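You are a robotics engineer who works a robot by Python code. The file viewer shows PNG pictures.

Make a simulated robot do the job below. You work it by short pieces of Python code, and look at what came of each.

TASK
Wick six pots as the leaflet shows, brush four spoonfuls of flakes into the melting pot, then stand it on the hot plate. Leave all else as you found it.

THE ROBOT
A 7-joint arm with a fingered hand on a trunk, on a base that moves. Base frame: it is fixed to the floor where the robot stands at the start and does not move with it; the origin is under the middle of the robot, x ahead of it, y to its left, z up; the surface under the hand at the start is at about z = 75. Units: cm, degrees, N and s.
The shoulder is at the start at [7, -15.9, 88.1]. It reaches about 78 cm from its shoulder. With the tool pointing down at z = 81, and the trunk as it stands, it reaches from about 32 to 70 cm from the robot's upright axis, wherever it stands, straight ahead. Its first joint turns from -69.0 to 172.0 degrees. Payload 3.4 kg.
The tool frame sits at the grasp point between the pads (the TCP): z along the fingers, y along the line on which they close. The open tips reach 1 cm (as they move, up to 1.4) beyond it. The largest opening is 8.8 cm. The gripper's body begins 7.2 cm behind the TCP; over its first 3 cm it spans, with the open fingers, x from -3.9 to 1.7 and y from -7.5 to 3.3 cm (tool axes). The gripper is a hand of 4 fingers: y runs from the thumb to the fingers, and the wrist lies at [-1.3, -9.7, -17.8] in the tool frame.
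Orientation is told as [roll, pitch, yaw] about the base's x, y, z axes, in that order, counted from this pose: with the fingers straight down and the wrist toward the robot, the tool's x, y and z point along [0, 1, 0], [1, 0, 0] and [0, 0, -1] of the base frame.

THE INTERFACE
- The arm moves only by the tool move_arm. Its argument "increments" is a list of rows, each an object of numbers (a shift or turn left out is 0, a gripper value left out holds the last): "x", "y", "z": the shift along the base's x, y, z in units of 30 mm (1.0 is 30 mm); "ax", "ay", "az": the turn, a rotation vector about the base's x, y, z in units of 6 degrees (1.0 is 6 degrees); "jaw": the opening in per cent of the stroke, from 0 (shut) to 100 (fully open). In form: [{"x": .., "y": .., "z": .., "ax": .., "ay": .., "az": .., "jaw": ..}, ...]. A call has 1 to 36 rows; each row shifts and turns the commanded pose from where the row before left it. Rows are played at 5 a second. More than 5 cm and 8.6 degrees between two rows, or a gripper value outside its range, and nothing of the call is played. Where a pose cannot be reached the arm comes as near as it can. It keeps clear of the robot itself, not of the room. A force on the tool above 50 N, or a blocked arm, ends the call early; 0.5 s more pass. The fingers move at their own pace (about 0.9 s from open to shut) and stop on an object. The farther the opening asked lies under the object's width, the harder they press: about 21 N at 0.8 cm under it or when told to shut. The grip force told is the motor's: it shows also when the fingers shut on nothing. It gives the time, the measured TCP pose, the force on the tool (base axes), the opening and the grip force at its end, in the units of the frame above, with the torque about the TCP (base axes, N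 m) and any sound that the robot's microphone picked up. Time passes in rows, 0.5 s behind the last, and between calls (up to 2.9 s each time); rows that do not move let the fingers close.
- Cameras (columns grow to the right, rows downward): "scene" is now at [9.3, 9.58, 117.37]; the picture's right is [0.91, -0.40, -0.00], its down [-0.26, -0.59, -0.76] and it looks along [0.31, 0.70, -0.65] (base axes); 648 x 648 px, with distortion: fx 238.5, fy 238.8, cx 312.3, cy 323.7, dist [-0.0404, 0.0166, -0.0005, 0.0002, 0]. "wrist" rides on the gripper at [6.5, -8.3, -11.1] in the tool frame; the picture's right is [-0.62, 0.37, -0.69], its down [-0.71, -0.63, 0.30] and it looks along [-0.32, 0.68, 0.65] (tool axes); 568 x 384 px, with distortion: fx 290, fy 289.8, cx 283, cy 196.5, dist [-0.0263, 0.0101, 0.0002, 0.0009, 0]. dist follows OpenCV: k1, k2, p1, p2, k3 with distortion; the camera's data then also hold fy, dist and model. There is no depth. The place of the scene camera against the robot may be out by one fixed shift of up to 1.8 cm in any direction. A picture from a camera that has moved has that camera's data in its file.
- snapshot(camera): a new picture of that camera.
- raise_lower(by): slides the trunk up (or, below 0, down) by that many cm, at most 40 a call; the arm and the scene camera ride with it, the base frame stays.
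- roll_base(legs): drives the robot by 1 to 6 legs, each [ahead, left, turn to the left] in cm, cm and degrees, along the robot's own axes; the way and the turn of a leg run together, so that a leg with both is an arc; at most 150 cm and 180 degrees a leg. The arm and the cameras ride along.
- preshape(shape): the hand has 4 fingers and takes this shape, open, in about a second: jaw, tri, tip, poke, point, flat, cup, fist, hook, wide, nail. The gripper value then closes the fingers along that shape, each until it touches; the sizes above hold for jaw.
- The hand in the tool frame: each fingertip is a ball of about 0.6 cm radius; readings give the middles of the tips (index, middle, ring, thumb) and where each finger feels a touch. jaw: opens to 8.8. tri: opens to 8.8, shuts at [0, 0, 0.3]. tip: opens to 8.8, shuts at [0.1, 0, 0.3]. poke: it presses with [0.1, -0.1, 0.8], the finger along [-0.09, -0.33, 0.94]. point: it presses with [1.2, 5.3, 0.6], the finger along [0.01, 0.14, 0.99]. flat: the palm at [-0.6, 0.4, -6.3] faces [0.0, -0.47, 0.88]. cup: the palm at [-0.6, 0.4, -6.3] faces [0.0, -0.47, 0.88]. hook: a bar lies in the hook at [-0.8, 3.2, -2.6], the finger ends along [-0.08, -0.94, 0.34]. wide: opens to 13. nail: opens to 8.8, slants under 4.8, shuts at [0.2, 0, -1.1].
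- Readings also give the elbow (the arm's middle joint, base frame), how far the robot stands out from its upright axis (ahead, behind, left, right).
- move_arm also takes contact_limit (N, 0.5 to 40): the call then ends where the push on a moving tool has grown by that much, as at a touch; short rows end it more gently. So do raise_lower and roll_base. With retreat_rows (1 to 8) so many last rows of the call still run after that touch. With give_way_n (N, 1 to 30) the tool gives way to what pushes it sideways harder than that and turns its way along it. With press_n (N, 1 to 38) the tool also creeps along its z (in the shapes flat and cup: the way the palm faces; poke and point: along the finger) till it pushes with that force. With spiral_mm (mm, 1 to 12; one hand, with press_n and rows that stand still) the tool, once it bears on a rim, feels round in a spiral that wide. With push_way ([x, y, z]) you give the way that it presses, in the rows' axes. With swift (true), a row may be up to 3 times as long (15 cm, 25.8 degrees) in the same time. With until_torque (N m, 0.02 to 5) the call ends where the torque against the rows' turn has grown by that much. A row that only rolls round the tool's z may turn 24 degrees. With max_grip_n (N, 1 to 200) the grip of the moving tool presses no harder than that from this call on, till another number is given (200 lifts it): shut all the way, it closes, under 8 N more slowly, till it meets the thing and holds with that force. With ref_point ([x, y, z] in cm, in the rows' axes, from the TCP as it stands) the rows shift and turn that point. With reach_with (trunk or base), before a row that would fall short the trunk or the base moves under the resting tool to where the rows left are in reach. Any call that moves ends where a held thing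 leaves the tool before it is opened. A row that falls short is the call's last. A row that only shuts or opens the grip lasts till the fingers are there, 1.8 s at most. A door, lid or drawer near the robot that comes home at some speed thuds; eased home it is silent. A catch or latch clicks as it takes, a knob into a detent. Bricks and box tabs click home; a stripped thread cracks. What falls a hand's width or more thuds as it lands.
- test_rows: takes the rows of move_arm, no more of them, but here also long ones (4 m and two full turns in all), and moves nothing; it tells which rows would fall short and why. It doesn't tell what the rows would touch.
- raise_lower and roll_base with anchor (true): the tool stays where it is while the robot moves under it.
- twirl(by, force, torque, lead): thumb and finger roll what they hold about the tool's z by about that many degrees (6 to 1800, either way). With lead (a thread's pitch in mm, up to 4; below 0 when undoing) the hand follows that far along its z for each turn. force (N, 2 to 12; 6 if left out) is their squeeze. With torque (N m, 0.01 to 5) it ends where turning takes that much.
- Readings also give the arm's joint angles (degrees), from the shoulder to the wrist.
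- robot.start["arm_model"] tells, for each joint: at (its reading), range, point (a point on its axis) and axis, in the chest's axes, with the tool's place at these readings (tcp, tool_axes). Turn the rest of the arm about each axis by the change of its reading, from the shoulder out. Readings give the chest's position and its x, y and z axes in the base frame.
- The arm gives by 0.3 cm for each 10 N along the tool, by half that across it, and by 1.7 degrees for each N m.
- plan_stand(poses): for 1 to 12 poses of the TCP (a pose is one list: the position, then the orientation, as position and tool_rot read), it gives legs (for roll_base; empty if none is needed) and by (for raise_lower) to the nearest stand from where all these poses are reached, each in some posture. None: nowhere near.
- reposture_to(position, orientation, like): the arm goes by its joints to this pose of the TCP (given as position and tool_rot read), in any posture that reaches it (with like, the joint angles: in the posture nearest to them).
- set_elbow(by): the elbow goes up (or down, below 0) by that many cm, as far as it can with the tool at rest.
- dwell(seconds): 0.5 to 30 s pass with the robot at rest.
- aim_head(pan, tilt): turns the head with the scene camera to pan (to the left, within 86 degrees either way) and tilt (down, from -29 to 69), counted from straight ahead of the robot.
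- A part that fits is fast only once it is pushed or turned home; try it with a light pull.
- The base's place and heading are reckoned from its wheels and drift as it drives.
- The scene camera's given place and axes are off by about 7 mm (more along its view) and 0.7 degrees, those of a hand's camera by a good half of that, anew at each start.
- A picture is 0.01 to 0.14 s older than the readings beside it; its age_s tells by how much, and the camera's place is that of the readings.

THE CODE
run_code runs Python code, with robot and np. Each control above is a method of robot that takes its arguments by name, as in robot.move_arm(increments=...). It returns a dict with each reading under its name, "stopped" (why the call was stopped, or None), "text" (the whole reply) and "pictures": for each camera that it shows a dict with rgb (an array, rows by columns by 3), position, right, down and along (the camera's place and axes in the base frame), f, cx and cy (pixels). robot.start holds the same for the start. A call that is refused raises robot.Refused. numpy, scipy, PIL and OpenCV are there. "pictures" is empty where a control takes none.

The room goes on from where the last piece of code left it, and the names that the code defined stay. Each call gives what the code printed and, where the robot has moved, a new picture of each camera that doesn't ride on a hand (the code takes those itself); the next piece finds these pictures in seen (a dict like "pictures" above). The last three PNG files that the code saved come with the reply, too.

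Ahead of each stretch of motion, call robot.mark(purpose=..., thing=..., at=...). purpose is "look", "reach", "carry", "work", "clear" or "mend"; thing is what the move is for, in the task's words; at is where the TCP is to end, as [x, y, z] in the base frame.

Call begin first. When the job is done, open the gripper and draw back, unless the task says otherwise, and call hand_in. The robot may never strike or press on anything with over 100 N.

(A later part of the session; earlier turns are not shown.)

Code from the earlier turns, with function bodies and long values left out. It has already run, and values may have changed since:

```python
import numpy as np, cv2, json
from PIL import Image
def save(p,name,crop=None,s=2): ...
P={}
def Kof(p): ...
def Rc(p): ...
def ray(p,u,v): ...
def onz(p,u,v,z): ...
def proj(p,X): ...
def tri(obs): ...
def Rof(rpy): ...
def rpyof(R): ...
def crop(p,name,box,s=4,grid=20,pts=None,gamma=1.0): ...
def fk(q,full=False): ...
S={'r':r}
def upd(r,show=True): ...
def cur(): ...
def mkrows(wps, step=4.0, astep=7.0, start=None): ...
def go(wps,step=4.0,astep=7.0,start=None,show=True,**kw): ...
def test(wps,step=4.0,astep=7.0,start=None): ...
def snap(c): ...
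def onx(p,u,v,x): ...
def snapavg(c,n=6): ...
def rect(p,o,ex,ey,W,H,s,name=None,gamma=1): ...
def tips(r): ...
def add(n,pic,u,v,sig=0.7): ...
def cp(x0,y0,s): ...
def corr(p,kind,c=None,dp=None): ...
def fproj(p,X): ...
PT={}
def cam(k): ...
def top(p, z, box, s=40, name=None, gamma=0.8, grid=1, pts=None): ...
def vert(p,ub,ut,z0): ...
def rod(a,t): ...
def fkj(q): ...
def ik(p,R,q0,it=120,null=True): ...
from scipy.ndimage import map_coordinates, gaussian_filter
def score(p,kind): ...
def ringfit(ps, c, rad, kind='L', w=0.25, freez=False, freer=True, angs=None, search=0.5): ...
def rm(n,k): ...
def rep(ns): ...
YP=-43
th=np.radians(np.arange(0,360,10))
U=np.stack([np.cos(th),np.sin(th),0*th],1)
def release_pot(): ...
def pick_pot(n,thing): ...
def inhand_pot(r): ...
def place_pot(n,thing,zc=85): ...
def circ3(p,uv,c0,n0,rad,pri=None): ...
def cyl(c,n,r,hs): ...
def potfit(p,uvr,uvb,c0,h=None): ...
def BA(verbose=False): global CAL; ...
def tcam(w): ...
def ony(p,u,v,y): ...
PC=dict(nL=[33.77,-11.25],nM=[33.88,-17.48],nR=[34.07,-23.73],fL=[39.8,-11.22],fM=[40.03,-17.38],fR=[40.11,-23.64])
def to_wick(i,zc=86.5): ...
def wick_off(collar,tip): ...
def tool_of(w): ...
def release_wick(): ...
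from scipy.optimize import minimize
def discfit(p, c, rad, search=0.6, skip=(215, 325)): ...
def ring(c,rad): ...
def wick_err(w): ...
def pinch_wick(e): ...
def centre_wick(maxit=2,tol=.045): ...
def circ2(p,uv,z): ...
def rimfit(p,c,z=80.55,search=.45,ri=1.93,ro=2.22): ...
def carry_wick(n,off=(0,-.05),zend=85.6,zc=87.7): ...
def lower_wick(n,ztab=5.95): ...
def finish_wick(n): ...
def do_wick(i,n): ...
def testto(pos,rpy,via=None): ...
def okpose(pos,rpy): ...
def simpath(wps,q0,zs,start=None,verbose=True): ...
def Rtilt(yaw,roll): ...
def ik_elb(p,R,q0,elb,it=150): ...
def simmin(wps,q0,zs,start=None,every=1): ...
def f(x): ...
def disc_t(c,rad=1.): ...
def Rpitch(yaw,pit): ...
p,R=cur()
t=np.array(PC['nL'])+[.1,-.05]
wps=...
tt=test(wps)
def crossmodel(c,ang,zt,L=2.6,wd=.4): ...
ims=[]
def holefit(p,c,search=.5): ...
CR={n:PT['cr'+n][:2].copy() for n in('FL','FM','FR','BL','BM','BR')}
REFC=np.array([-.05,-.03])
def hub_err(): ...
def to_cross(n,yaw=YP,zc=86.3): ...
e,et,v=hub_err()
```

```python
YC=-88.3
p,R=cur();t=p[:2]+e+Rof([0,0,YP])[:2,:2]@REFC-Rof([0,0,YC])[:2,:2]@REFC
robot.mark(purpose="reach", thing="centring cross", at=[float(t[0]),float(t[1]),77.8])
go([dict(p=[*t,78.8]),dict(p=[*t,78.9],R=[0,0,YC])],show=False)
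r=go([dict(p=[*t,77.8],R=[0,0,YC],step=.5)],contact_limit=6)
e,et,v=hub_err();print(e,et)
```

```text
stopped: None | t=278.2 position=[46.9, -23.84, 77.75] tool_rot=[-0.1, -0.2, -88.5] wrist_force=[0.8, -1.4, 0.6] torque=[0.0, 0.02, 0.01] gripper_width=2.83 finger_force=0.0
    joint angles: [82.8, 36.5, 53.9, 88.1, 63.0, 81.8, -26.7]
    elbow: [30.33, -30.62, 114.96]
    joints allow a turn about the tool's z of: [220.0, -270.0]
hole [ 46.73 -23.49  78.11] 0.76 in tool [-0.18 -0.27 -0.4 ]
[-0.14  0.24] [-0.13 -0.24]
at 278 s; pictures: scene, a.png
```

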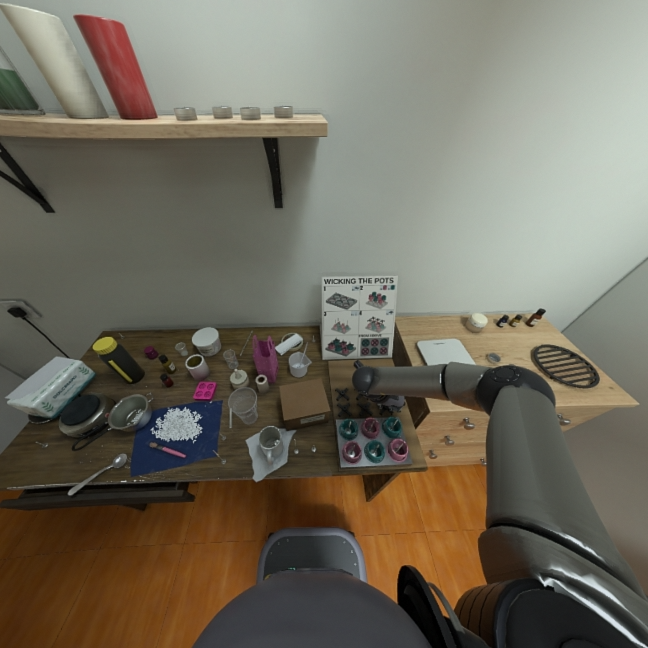

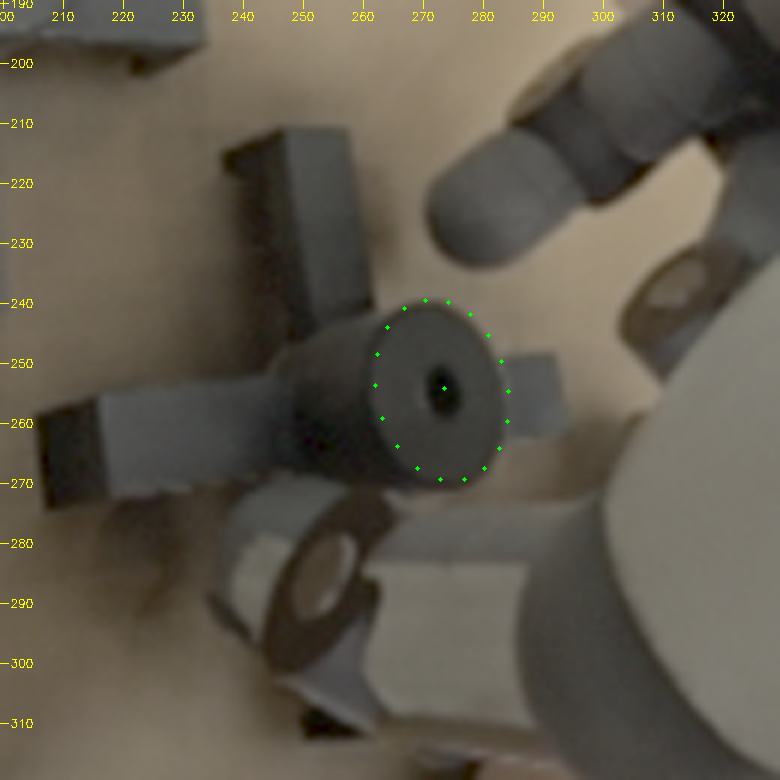

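```python
def pinch_hub(e):
    rows=[dict(x=float(e[0])/3,y=float(e[1])/3),dict()] if np.linalg.norm(e)>.06 else []
    r=upd(robot.move_arm(increments=rows+[dict(jaw=0)],max_grip_n=2.5));print(r['fingertips'][0],r['fingertips'][3])
    t=r.get('touch');S['zg']=r['position'][2]
    if not t or t[0] is None or t[3] is None: return None
    return (t[0][0]+t[3][0])/2
def carry_cross(n,yaw=YC,zc=86.8,zend=86.0):
    p,R=cur();t=np.array(PC[n])-Rof([0,0,yaw])[:2,:2]@REFC
    robot.mark(purpose="carry", thing="centring cross", at=[float(t[0]),float(t[1]),81.8])
    d=t-p[:2];d/=np.linalg.norm(d)
    return go([dict(p=[p[0],p[1],p[2]+1]),dict(p=[p[0],p[1],zc-1.5],step=2.8),dict(p=[*(p[:2]+.5*d),zc-.3]),dict(p=[*(p[:2]+2*d),zc]),dict(p=[*(t-1.2*d),zc],R=[0,0,yaw],step=3),dict(p=[*(t-.2*d),zc-.2]),dict(p=[*t,zend])])
def crosspts(c,Rm,ang=45):
    # c: centre of the hub's top; Rm: cross axes (z up)
    pts=[[0,0,0]]+[[.75*np.cos(a),.75*np.sin(a),0] for a in th[::3]]
    for k in range(4):
        a=np.radians(ang+90*k);u=np.array([np.cos(a),np.sin(a),0]);v=np.array([-u[1],u[0],0])
        for sg in(-1,1):
            for z in (-1.16,-1.96): pts.append(2.58*u+sg*.4*v+[0,0,z])
    return c+np.array(pts)@Rm.T
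def look_cross(n):
    w=snapavg('wrist',3);cw=corr(w,'w');pt,Rt=tool_of(w);S['w']=w
    c,v=holefit(cw,[pt[0],pt[1],pt[2]+78.13-S['zg']]);rim,vr=rimfit(cw,PC[n],search=.3)
    print('hole',c,v,'rim',rim,vr,'shift',rim[:2]-c[:2])
    pts=np.vstack([crosspts(c,np.eye(3),46.7),ring(rim,2.07),[[*rim[:2],83.85],[*rim[:2],82],[*rim[:2],80.55]]])
    S['im']=crop(w,'a.png',(160,190,330,330),7,10,fproj(cw,pts),.5)
    return rim[:2]-c[:2],v,vr
x=pinch_hub(e);print(x)
if x is not None and abs(x)<.25:
    r=carry_cross('nR');sh,v,vr=look_cross('nR')
```

```text
stopped: None | t=280.0 position=[46.77, -23.55, 77.69] tool_rot=[0.0, -0.2, -88.5] wrist_force=[-0.1, 0.6, 0.4] torque=[0.02, -0.02, -0.02] gripper_width=0.99 finger_force=2.0
    mean force: [-0.1, -0.09, 0.16]
    touch: [[0.04, 0.84, 0.4], -, -, [-0.04, -0.75, 0.32]]
    joint angles: [82.8, 36.3, 53.9, 88.4, 63.0, 82.0, -26.2]
    elbow: [30.34, -30.61, 114.75]
    joints allow a turn about the tool's z of: [220.0, -270.0]
[-0.02, 1.25, 0.41] [-0.04, -1.16, 0.26]
0.0
stopped: None | t=283.5 position=[34.1, -23.78, 85.99] tool_rot=[-0.4, -0.1, -87.9] wrist_force=[0.1, 0.2, -1.0] torque=[0.0, -0.01, 0.01] gripper_width=0.93 finger_force=2.5
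    touch: [[0.0, 0.9, 0.35], -, -, [-0.02, -0.7, 0.25]]
    joint angles: [95.1, 56.1, 50.1, 128.7, 59.4, 97.1, -13.2]
    elbow: [24.38, -37.93, 119.16]
    joints allow a turn about the tool's z of: [230.0, -120.0]
hole [ 34.14 -24.06  86.5 ] 0.74 rim [ 34.   -23.78  80.55] 1.62 shift [-0.14  0.29]
at 283 s; pictures: scene, a.png
```

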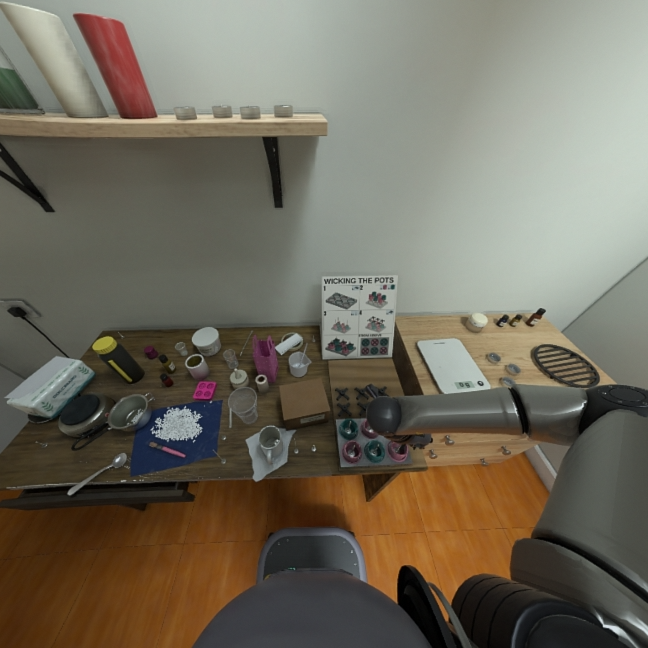

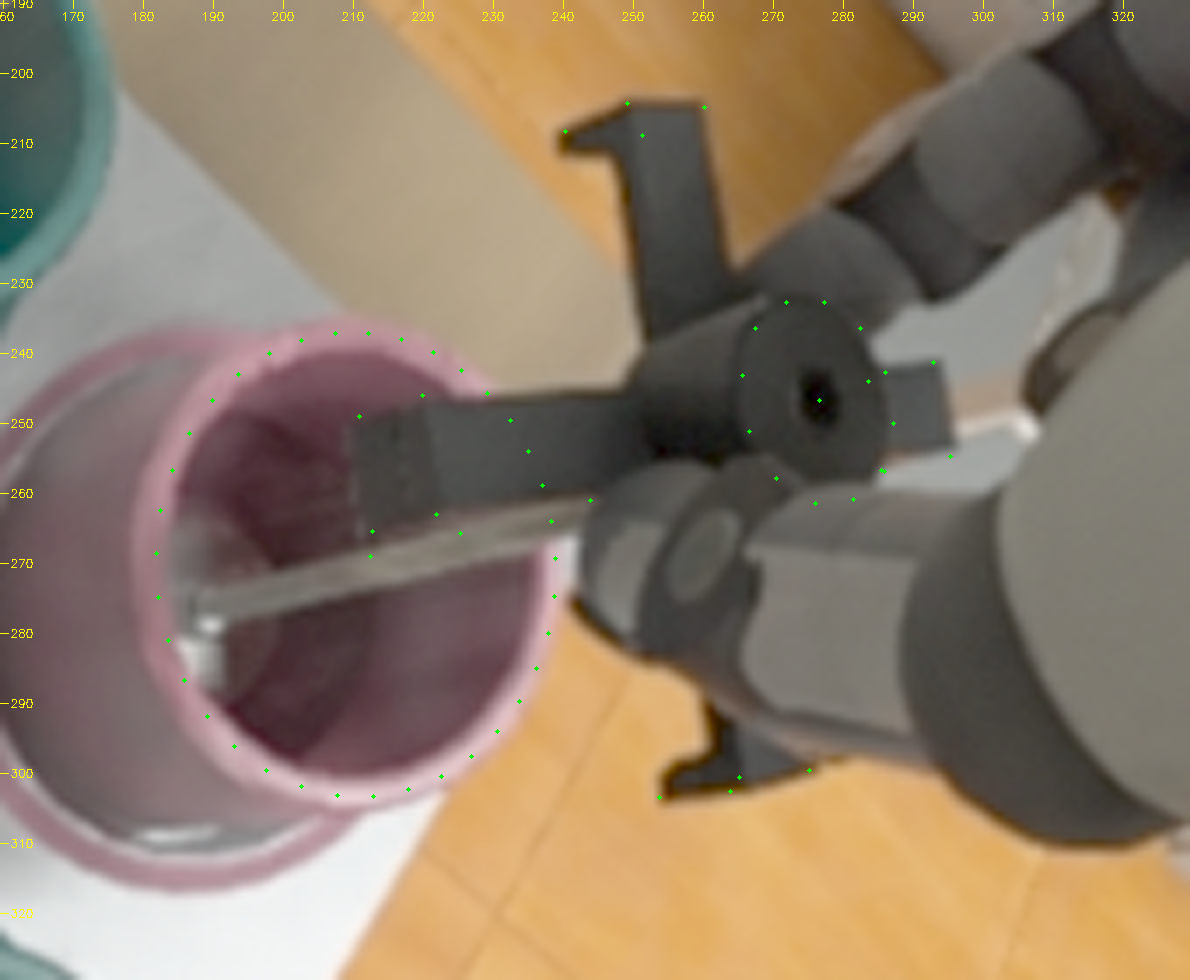

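```python
import inspect
print(cur()[0], sh, S.keys())
print(look_cross('nR'))
```

```text
[ 34.1  -23.78  85.99] [-0.14  0.29] dict_keys(['r', 'hov', 'w', 't', 'im', 'ima', 'zg'])
hole [ 34.15 -24.06  86.5 ] 0.74 rim [ 34.03 -23.81  80.55] 1.63 shift [-0.12  0.25]
(array([-0.12,  0.25]), np.float64(0.74), np.float64(1.63))
at 283 s; pictures: a.png
```

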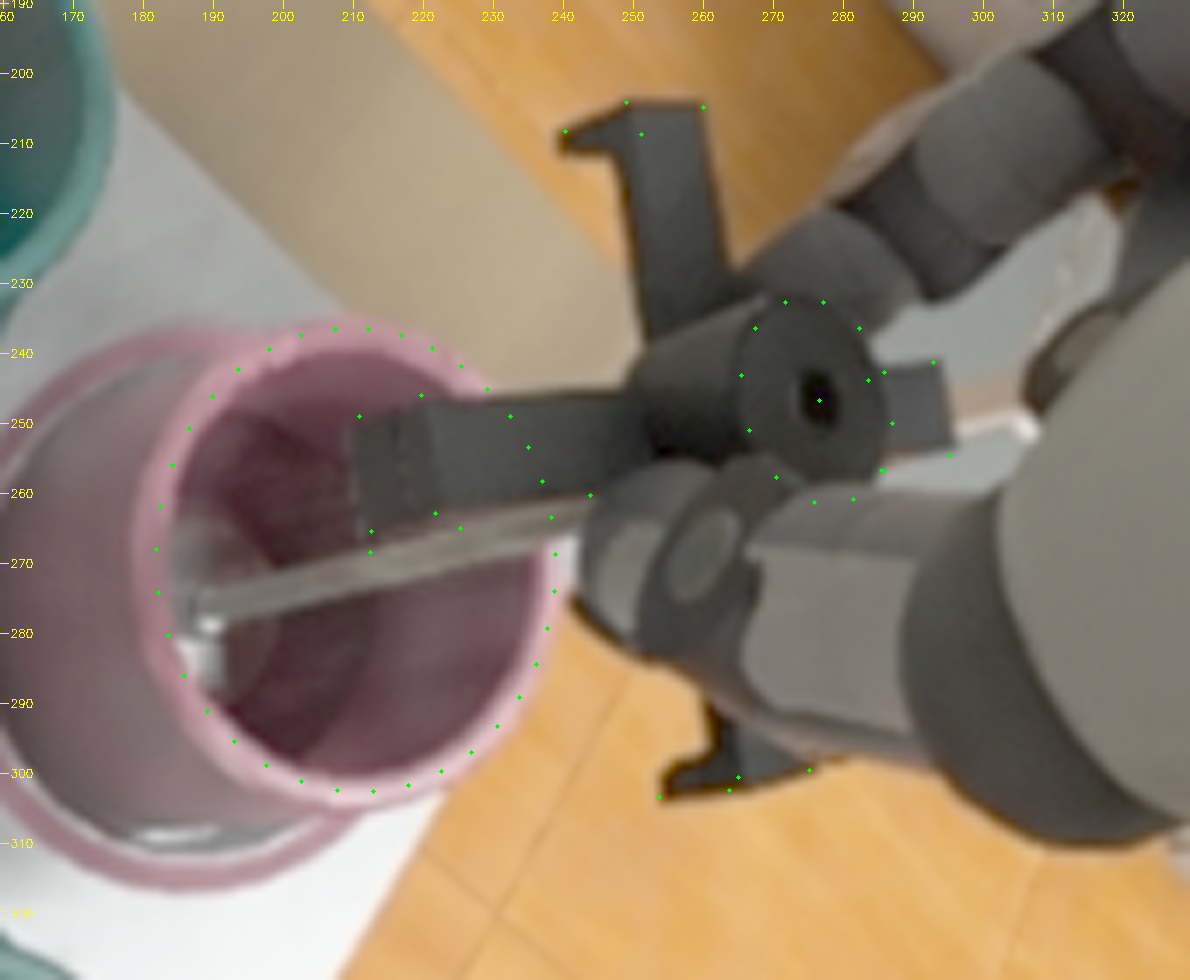

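```python
p,R=cur()
t=p[:2]+np.array([-.16,.3])
robot.mark(purpose="carry", thing="centring cross", at=[float(t[0]),float(t[1]),81.7])
go([dict(p=[*t,85.6]),dict(p=[*t,85.3]),dict(p=[*t,84.3],step=.5),dict(p=[*t,83.1],step=.5)],contact_limit=6)
print(look_cross('nR'))
```

```text
stopped: None | t=285.3 position=[34.03, -23.51, 83.22] tool_rot=[-0.4, 0.0, -87.9] wrist_force=[-0.2, -0.6, -0.5] torque=[-0.01, 0.03, -0.04] gripper_width=0.93 finger_force=2.7
    touch: [[-0.02, 0.98, 0.46], -, -, [0.02, -0.72, 0.29]]
    joint angles: [91.1, 53.0, 48.7, 125.5, 57.1, 94.3, -10.5]
    elbow: [25.58, -36.62, 117.66]
    joints allow a turn about the tool's z of: [220.0, -80.0]
hole [ 34.36 -22.93  83.61] 0.59 rim [ 34.   -23.71  80.55] 1.33 shift [-0.36 -0.77]
(array([-0.36, -0.77]), np.float64(0.59), np.float64(1.33))
at 285 s; pictures: scene, a.png
```

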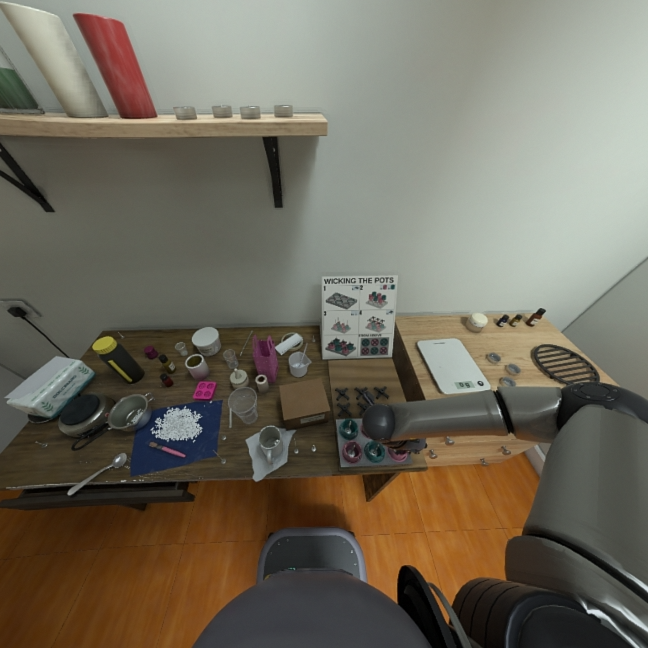

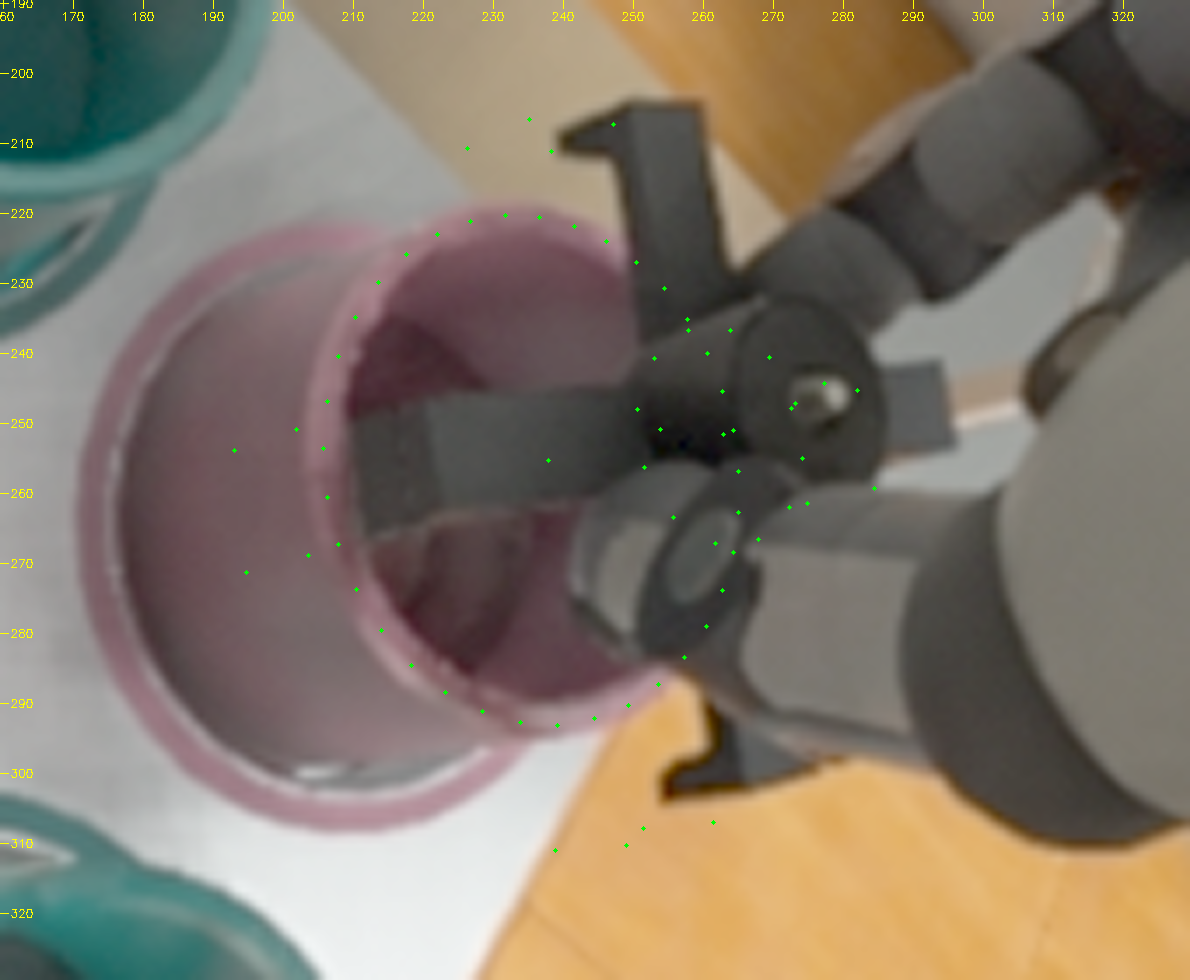

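```python
def look2(n,uv):
    w=snapavg('wrist',3);cw=corr(w,'w');pt,Rt=tool_of(w);S['w']=w
    c=np.array(onz(cw,uv[0],uv[1],pt[2]+78.13-S['zg']) if onz.__code__.co_argcount==4 else onz(cw,uv,pt[2]+78.13-S['zg']))
    rim,vr=rimfit(cw,PC[n],search=.3)
    print('tcp',pt,'hole',c,'rim',rim,vr,'shift',rim[:2]-c[:2])
    pts=np.vstack([crosspts(c,np.eye(3),46.7),ring(rim,2.07),[[*rim[:2],83.85],[*rim[:2],82],[*rim[:2],80.55]]])
    S['im']=crop(w,'a.png',(160,190,330,330),7,10,fproj(cw,pts),.5)
    return rim[:2]-c[:2]
print(look2('nR',(276.6,246.8)))
```

```text
tcp [ 33.92 -23.6   83.17] hole [ 33.82 -23.77  83.61] rim [ 34.01 -23.7   80.55] 1.33 shift [0.19 0.07]
[0.19 0.07]
at 285 s; pictures: a.png
```

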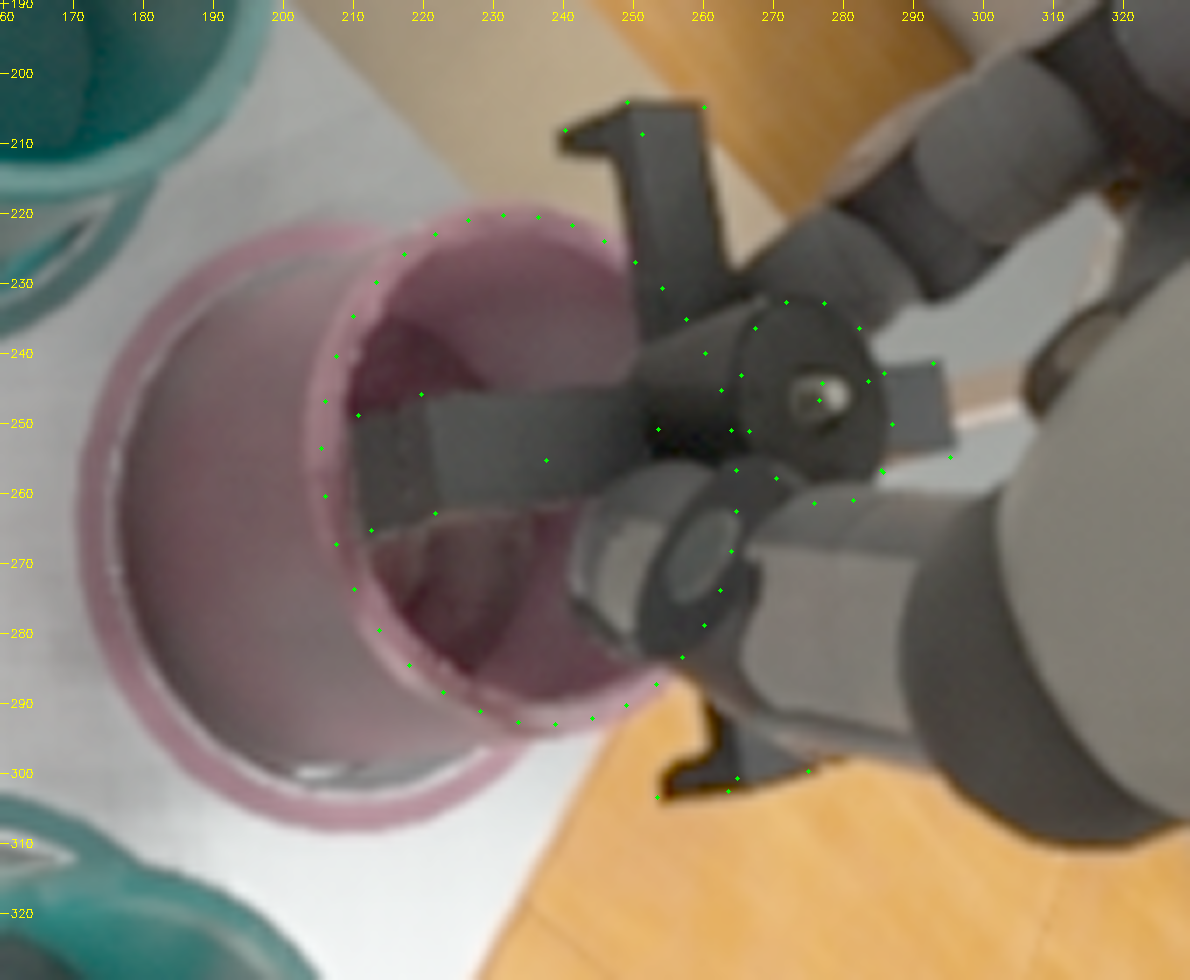

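```python
p,R=cur()
t=p[:2]+np.array([.14,.05])
go([dict(p=[*t,82.6]),dict(p=[*t,81.65],step=.35)],contact_limit=6)
print(look2('nR',(276.6,246.8)))
```

```text
stopped: None | t=286.5 position=[34.07, -23.5, 81.66] tool_rot=[-0.2, -0.2, -87.8] wrist_force=[-0.2, 0.6, 1.0] torque=[-0.02, 0.01, 0.02] gripper_width=0.93 finger_force=2.5
    touch: [[0.01, 0.91, 0.42], -, -, [-0.03, -0.77, 0.23]]
    joint angles: [88.9, 51.1, 48.2, 122.7, 56.1, 92.3, -9.9]
    elbow: [26.15, -36.33, 117.02]
    joints allow a turn about the tool's z of: [220.0, -330.0]
tcp [ 34.22 -23.49  81.54] hole [ 34.11 -23.65  81.98] rim [ 33.76 -23.67  80.55] 1.05 shift [-0.35 -0.02]
[-0.35 -0.02]
at 287 s; pictures: scene, a.png
```

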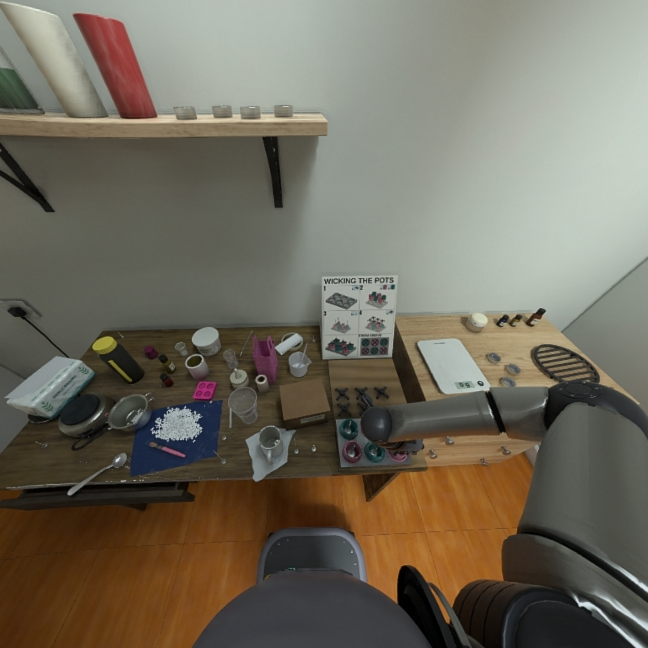

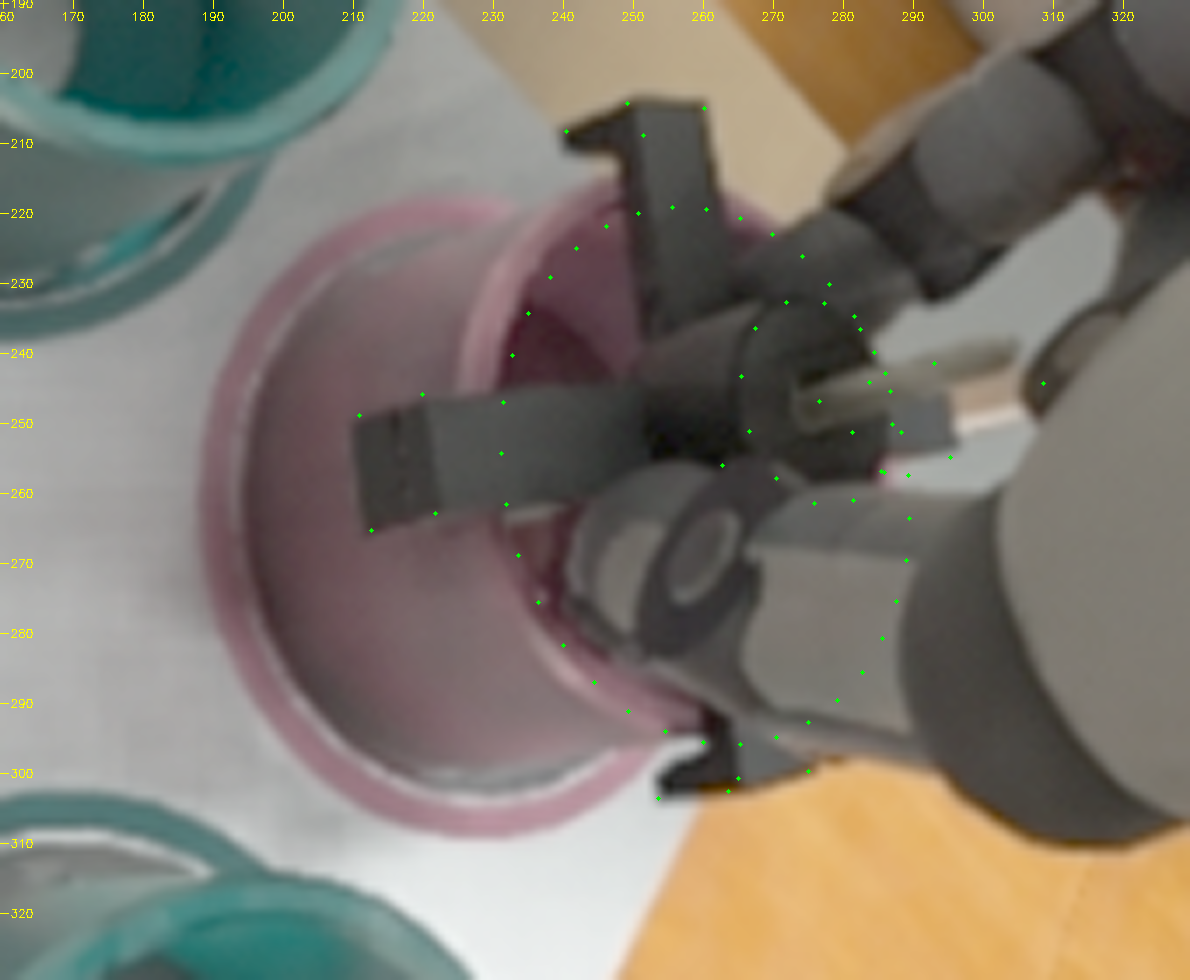

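```python
def release(n,z=85.6):
    p,R=cur()
    robot.mark(purpose="clear", thing="centring cross", at=[float(p[0]),float(p[1]),z])
    rows=[dict(jaw=31)]+mkrows([dict(p=[p[0],p[1],p[2]+1],step=1),dict(p=[p[0],p[1],z],step=1.5)],4,7,None)
    upd(robot.move_arm(increments=rows))
    w=snapavg('wrist',3);cw=corr(w,'w');S['w']=w
    c=np.array([*PC[n],82.11])
    pts=np.vstack([crosspts(c,np.eye(3),46.7)])
    S['im']=crop(w,'a.png',(140,170,310,330),6,10,fproj(cw,pts),.5)
print(mkrows([dict(p=[34,-23.5,83],step=1)],4,7,None))
release('nR')
```

```text
[{'x': -0.011666666666666714, 'y': 0.0, 'z': 0.2233333333333339, 'ax': 0.0, 'ay': 0.0, 'az': 0.0}, {'x': -0.011666666666666714, 'y': 0.0, 'z': 0.2233333333333339, 'ax': 0.0, 'ay': 0.0, 'az': 0.0}]
stopped: None | t=288.9 position=[34.02, -23.64, 85.28] tool_rot=[-0.2, -0.1, -87.8] wrist_force=[0.7, -0.3, -0.2] torque=[0.02, 0.03, 0.01] gripper_width=2.81 finger_force=0.1
    joint angles: [94.7, 55.3, 49.9, 128.6, 59.4, 96.9, -12.3]
    elbow: [24.86, -37.85, 118.71]
    joints allow a turn about the tool's z of: [220.0, -120.0]
at 289 s; pictures: scene, a.png
```

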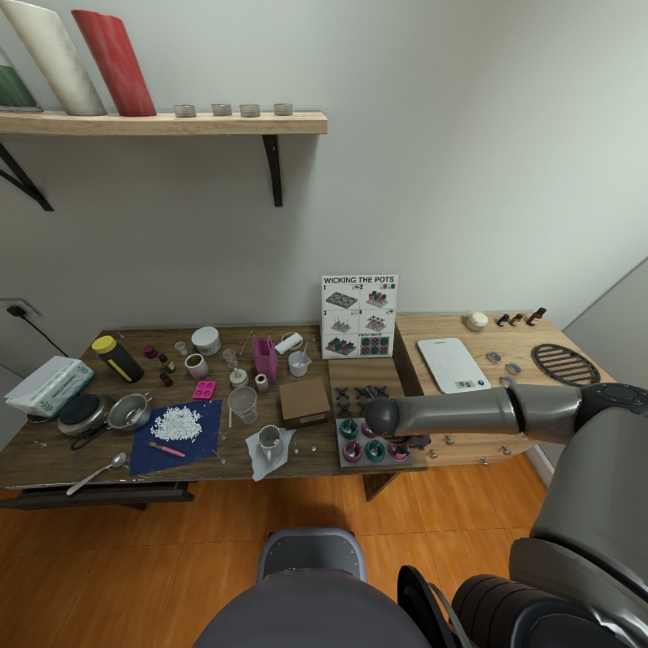

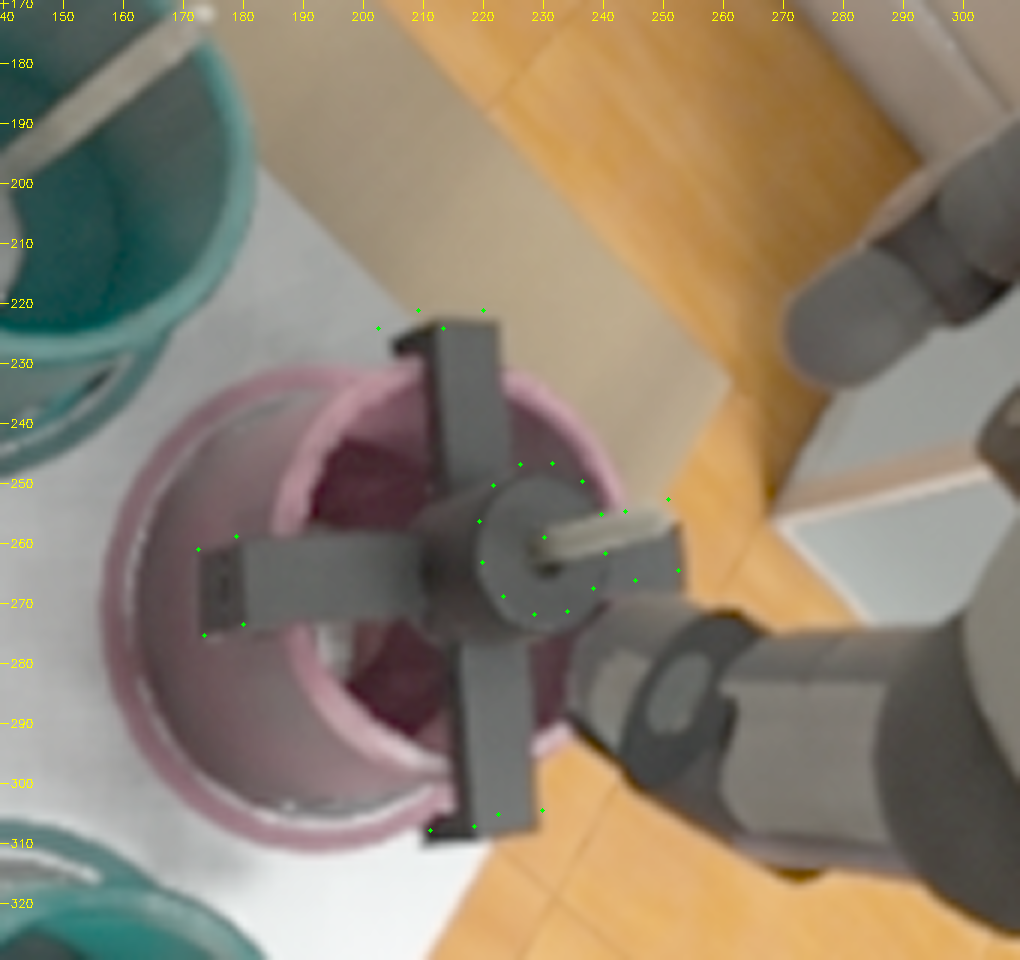

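```python
def to_cross(n,yaw=YC,zc=86.3,z=77.8):
    p,R=cur();t=CR[n]-Rof([0,0,yaw])[:2,:2]@REFC
    robot.mark(purpose="reach", thing="centring cross", at=[float(t[0]),float(t[1]),z])
    d=t-p[:2];d/=np.linalg.norm(d)
    go([dict(p=[*(p[:2]+.3*d),zc-.3]),dict(p=[*(p[:2]+2*d),zc]),dict(p=[*(t-2*d),zc],R=[0,0,yaw],jaw=31),dict(p=[*(t-.4*d),84.8]),dict(p=[*t,82.5]),dict(p=[*t,80.3],step=2.2)],show=False)
    return go([dict(p=[*t,z],R=[0,0,yaw],step=.8)],contact_limit=6)
print(REFC,YC)
to_cross('FM')
e,et,v=hub_err();print(e,et,v)
```

```text
[-0.05 -0.03] -88.3
stopped: None | t=293.1 position=[46.66, -17.07, 77.68] tool_rot=[0.0, 0.0, -88.4] wrist_force=[0.0, 0.2, -0.5] torque=[0.0, -0.01, 0.0] gripper_width=2.81 finger_force=0.0
    joint angles: [82.2, 27.4, 56.0, 87.0, 67.2, 86.3, -21.5]
    elbow: [32.52, -26.48, 113.39]
    joints allow a turn about the tool's z of: [210.0, -290.0]
hole [ 46.52 -17.28  78.13] 0.79 in tool [-0.23  0.03 -0.45]
[-0.18 -0.06] [-0.18  0.06] 0.79
at 293 s; pictures: scene, a.png
```

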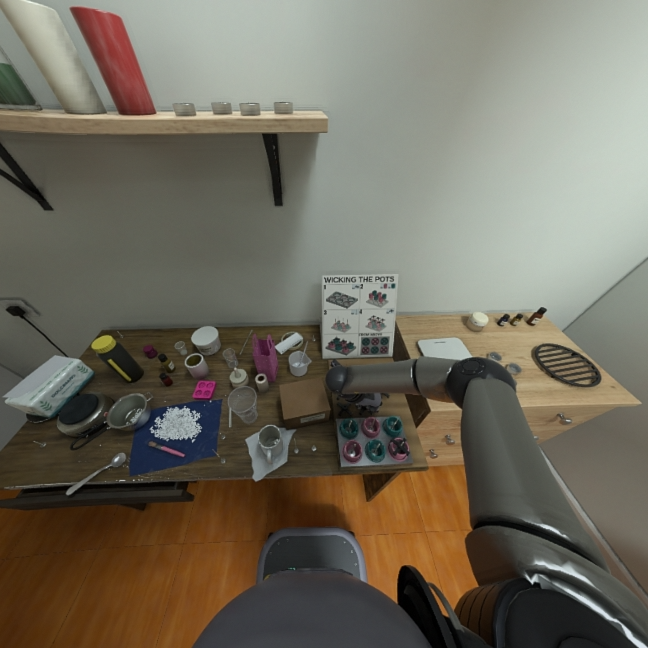

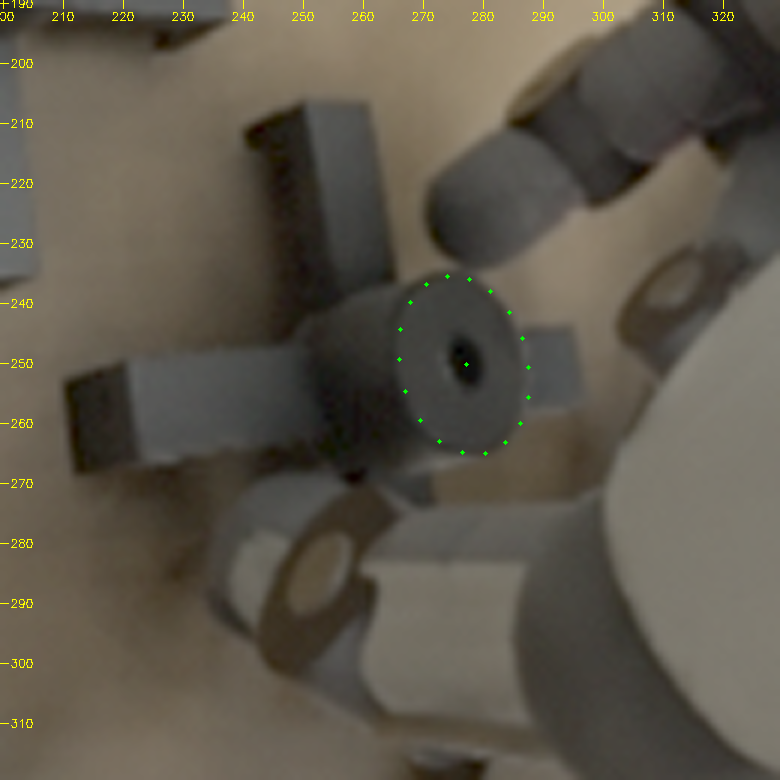

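```python
x=pinch_hub(np.array([-.16,-.0]));print('x off',x)
if x is not None and abs(x)<.2:
    carry_cross('nM');print(look_cross('nM'))
```

```text
stopped: None | t=295.0 position=[46.64, -17.17, 77.78] tool_rot=[0.0, 0.0, -88.4] wrist_force=[-0.1, -0.5, 0.3] torque=[0.01, -0.04, -0.02] gripper_width=1.01 finger_force=2.3
    mean force: [0.11, -0.37, 0.09]
    touch: [[0.12, 0.7, 0.43], -, -, [0.02, -0.9, 0.35]]
    joint angles: [82.3, 27.6, 55.9, 87.5, 67.1, 86.4, -21.3]
    elbow: [32.34, -26.66, 113.72]
    joints allow a turn about the tool's z of: [210.0, -290.0]
[0.13, 1.11, 0.46] [-0.07, -1.39, 0.29]
x off 0.06999999999999999
stopped: None | t=298.0 position=[33.61, -17.39, 86.01] tool_rot=[0.0, 0.0, -88.4] wrist_force=[-0.3, 0.5, 0.0] torque=[0.02, 0.01, 0.0] gripper_width=1.01 finger_force=2.3
    touch: [[0.11, 0.72, 0.39], -, -, [0.07, -0.88, 0.31]]
    joint angles: [92.7, 42.6, 54.6, 127.9, 68.2, 100.0, -1.7]
    elbow: [29.22, -33.11, 117.81]
    joints allow a turn about the tool's z of: [210.0, -60.0]
hole [ 33.74 -17.48  86.35] 0.75 rim [ 33.83 -17.53  80.55] 1.53 shift [ 0.09 -0.05]
(array([ 0.09, -0.05]), np.float64(0.75), np.float64(1.53))
at 298 s; pictures: scene, a.png
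```

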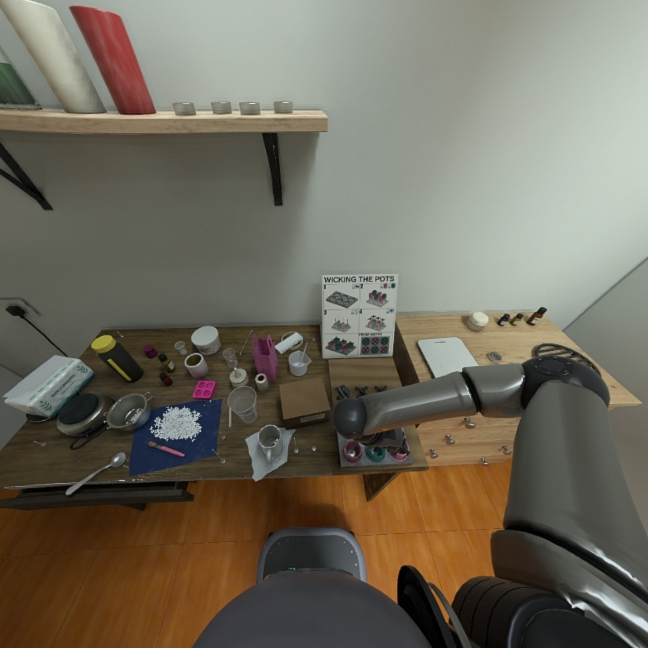

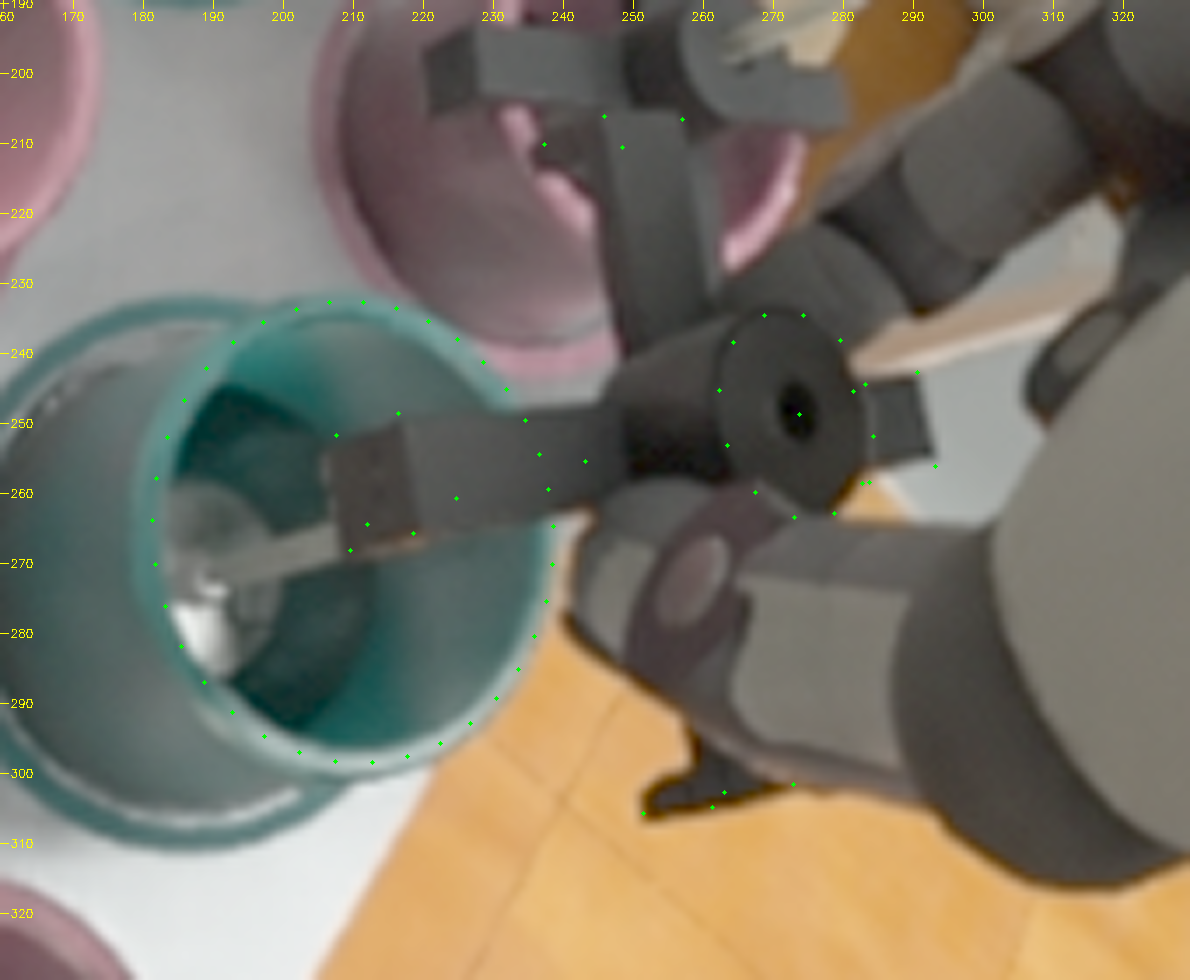

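```python
def holeuv():
    w=S['w'];cw=corr(w,'w');pt,Rt=tool_of(w)
    c,v=holefit(cw,[pt[0],pt[1],pt[2]+78.13-S['zg']]);S['uv']=fproj(cw,np.array([c]))[0];return S['uv']
def thread(n,sh):
    print(holeuv())
    p,R=cur();t=p[:2]+np.array(sh);dz=S['zg']-77.69
    robot.mark(purpose="carry", thing="centring cross", at=[float(t[0]),float(t[1]),81.7+dz])
    go([dict(p=[*t,85.4+dz]),dict(p=[*t,84.3+dz],step=.5),dict(p=[*t,82.9+dz],step=.5)],contact_limit=6)
    return look2(n,S['uv'])
print(thread('nM',[0.04,-0.02]))
```

```text
[273.69 248.66]
stopped: None | t=299.8 position=[33.74, -17.47, 82.94] tool_rot=[0.0, 0.0, -88.4] wrist_force=[-0.3, 0.8, 0.6] torque=[0.0, -0.01, 0.02] gripper_width=1.01 finger_force=2.6
    touch: [[0.01, 0.68, 0.44], -, -, [-0.04, -0.9, 0.34]]
    joint angles: [89.0, 40.3, 52.4, 124.0, 64.9, 96.8, -0.8]
    elbow: [29.46, -32.26, 116.2]
    joints allow a turn about the tool's z of: [210.0, -360.0]
tcp [ 33.79 -17.43  82.9 ] hole [ 33.73 -17.45  83.25] rim [ 33.74 -17.49  80.55] 1.03 shift [ 0.01 -0.05]
[ 0.01 -0.05]
at 300 s; pictures: scene, a.png
```

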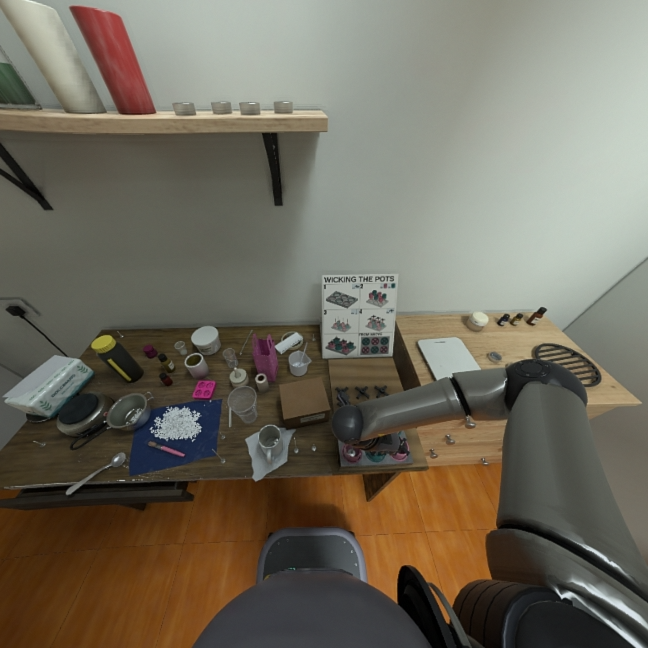

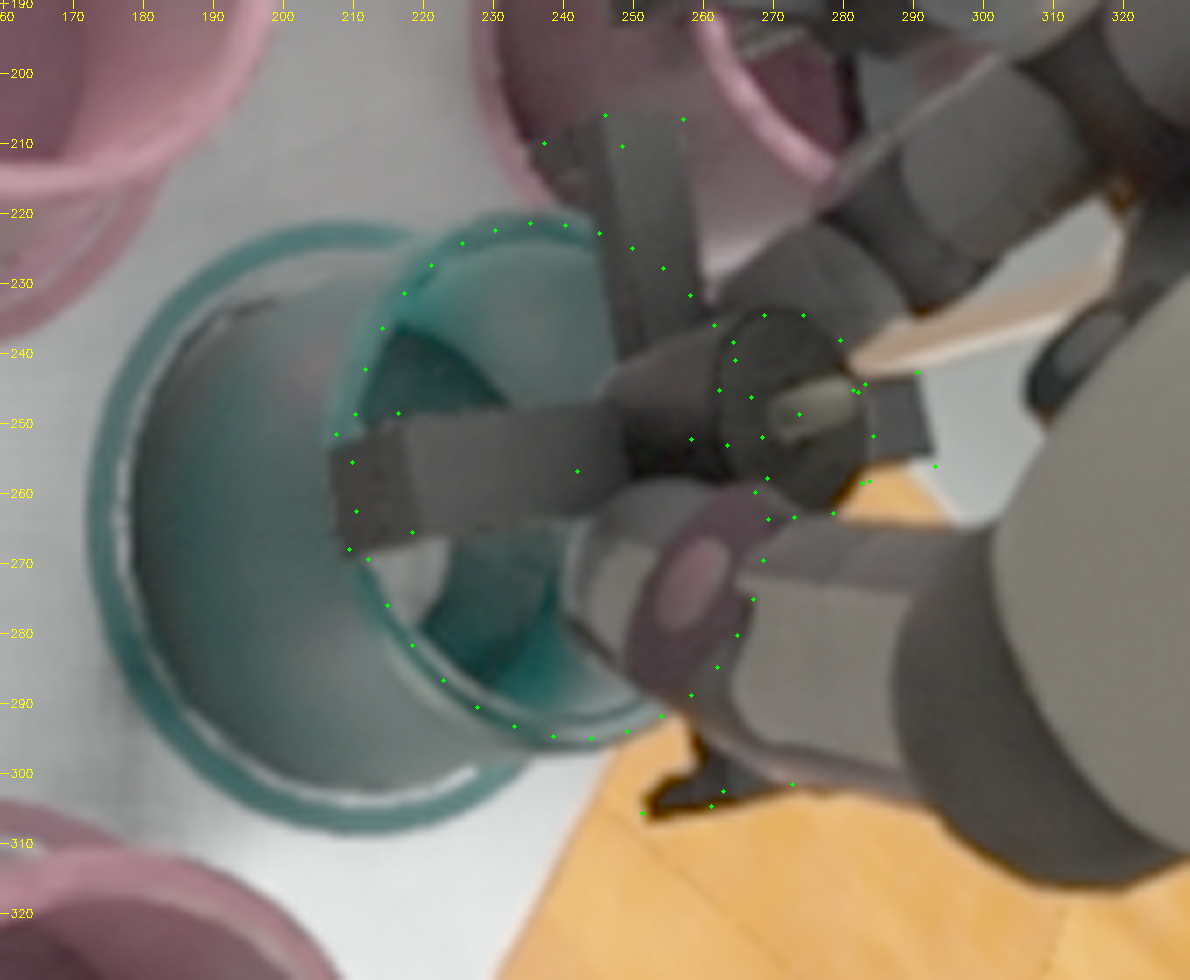

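```python
def seat(n,sh=(0,0)):
    p,R=cur();t=p[:2]+np.array(sh);dz=S['zg']-77.69
    go([dict(p=[*t,82.45+dz]),dict(p=[*t,81.65+dz],step=.4)],contact_limit=6)
    r=S['r']
    w=snapavg('wrist',2);cw=corr(w,'w');pt,Rt=tool_of(w)
    c=np.array(onz(cw,*S['uv'],pt[2]+78.13-S['zg']))
    S['ims']=crop(w,'b.png',(160,190,330,330),5,10,fproj(cw,crosspts(c,np.eye(3),46.7)),.5)
    return r['stopped']
st=seat('nM')
if st is None: release('nM')
```

```text
stopped: None | t=300.8 position=[33.75, -17.52, 81.76] tool_rot=[-0.1, 0.0, -88.4] wrist_force=[-0.4, 0.6, 0.2] torque=[0.01, 0.0, 0.0] gripper_width=1.01 finger_force=2.6
    touch: [[0.1, 0.69, 0.4], -, -, [0.09, -0.95, 0.3]]
    joint angles: [87.6, 39.5, 51.6, 122.2, 63.7, 95.5, -0.6]
    elbow: [30.0, -31.93, 115.99]
    joints allow a turn about the tool's z of: [210.0, -360.0]
stopped: None | t=303.2 position=[33.73, -17.48, 85.62] tool_rot=[0.0, 0.0, -88.4] wrist_force=[-0.1, -0.7, 0.6] torque=[-0.03, -0.04, 0.0] gripper_width=2.56 finger_force=0.0
    joint angles: [90.8, 42.6, 55.1, 126.7, 66.7, 99.8, -2.0]
    elbow: [29.32, -33.31, 117.61]
    joints allow a turn about the tool's z of: [210.0, -70.0]
at 303 s; pictures: scene, b.png, a.png
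```

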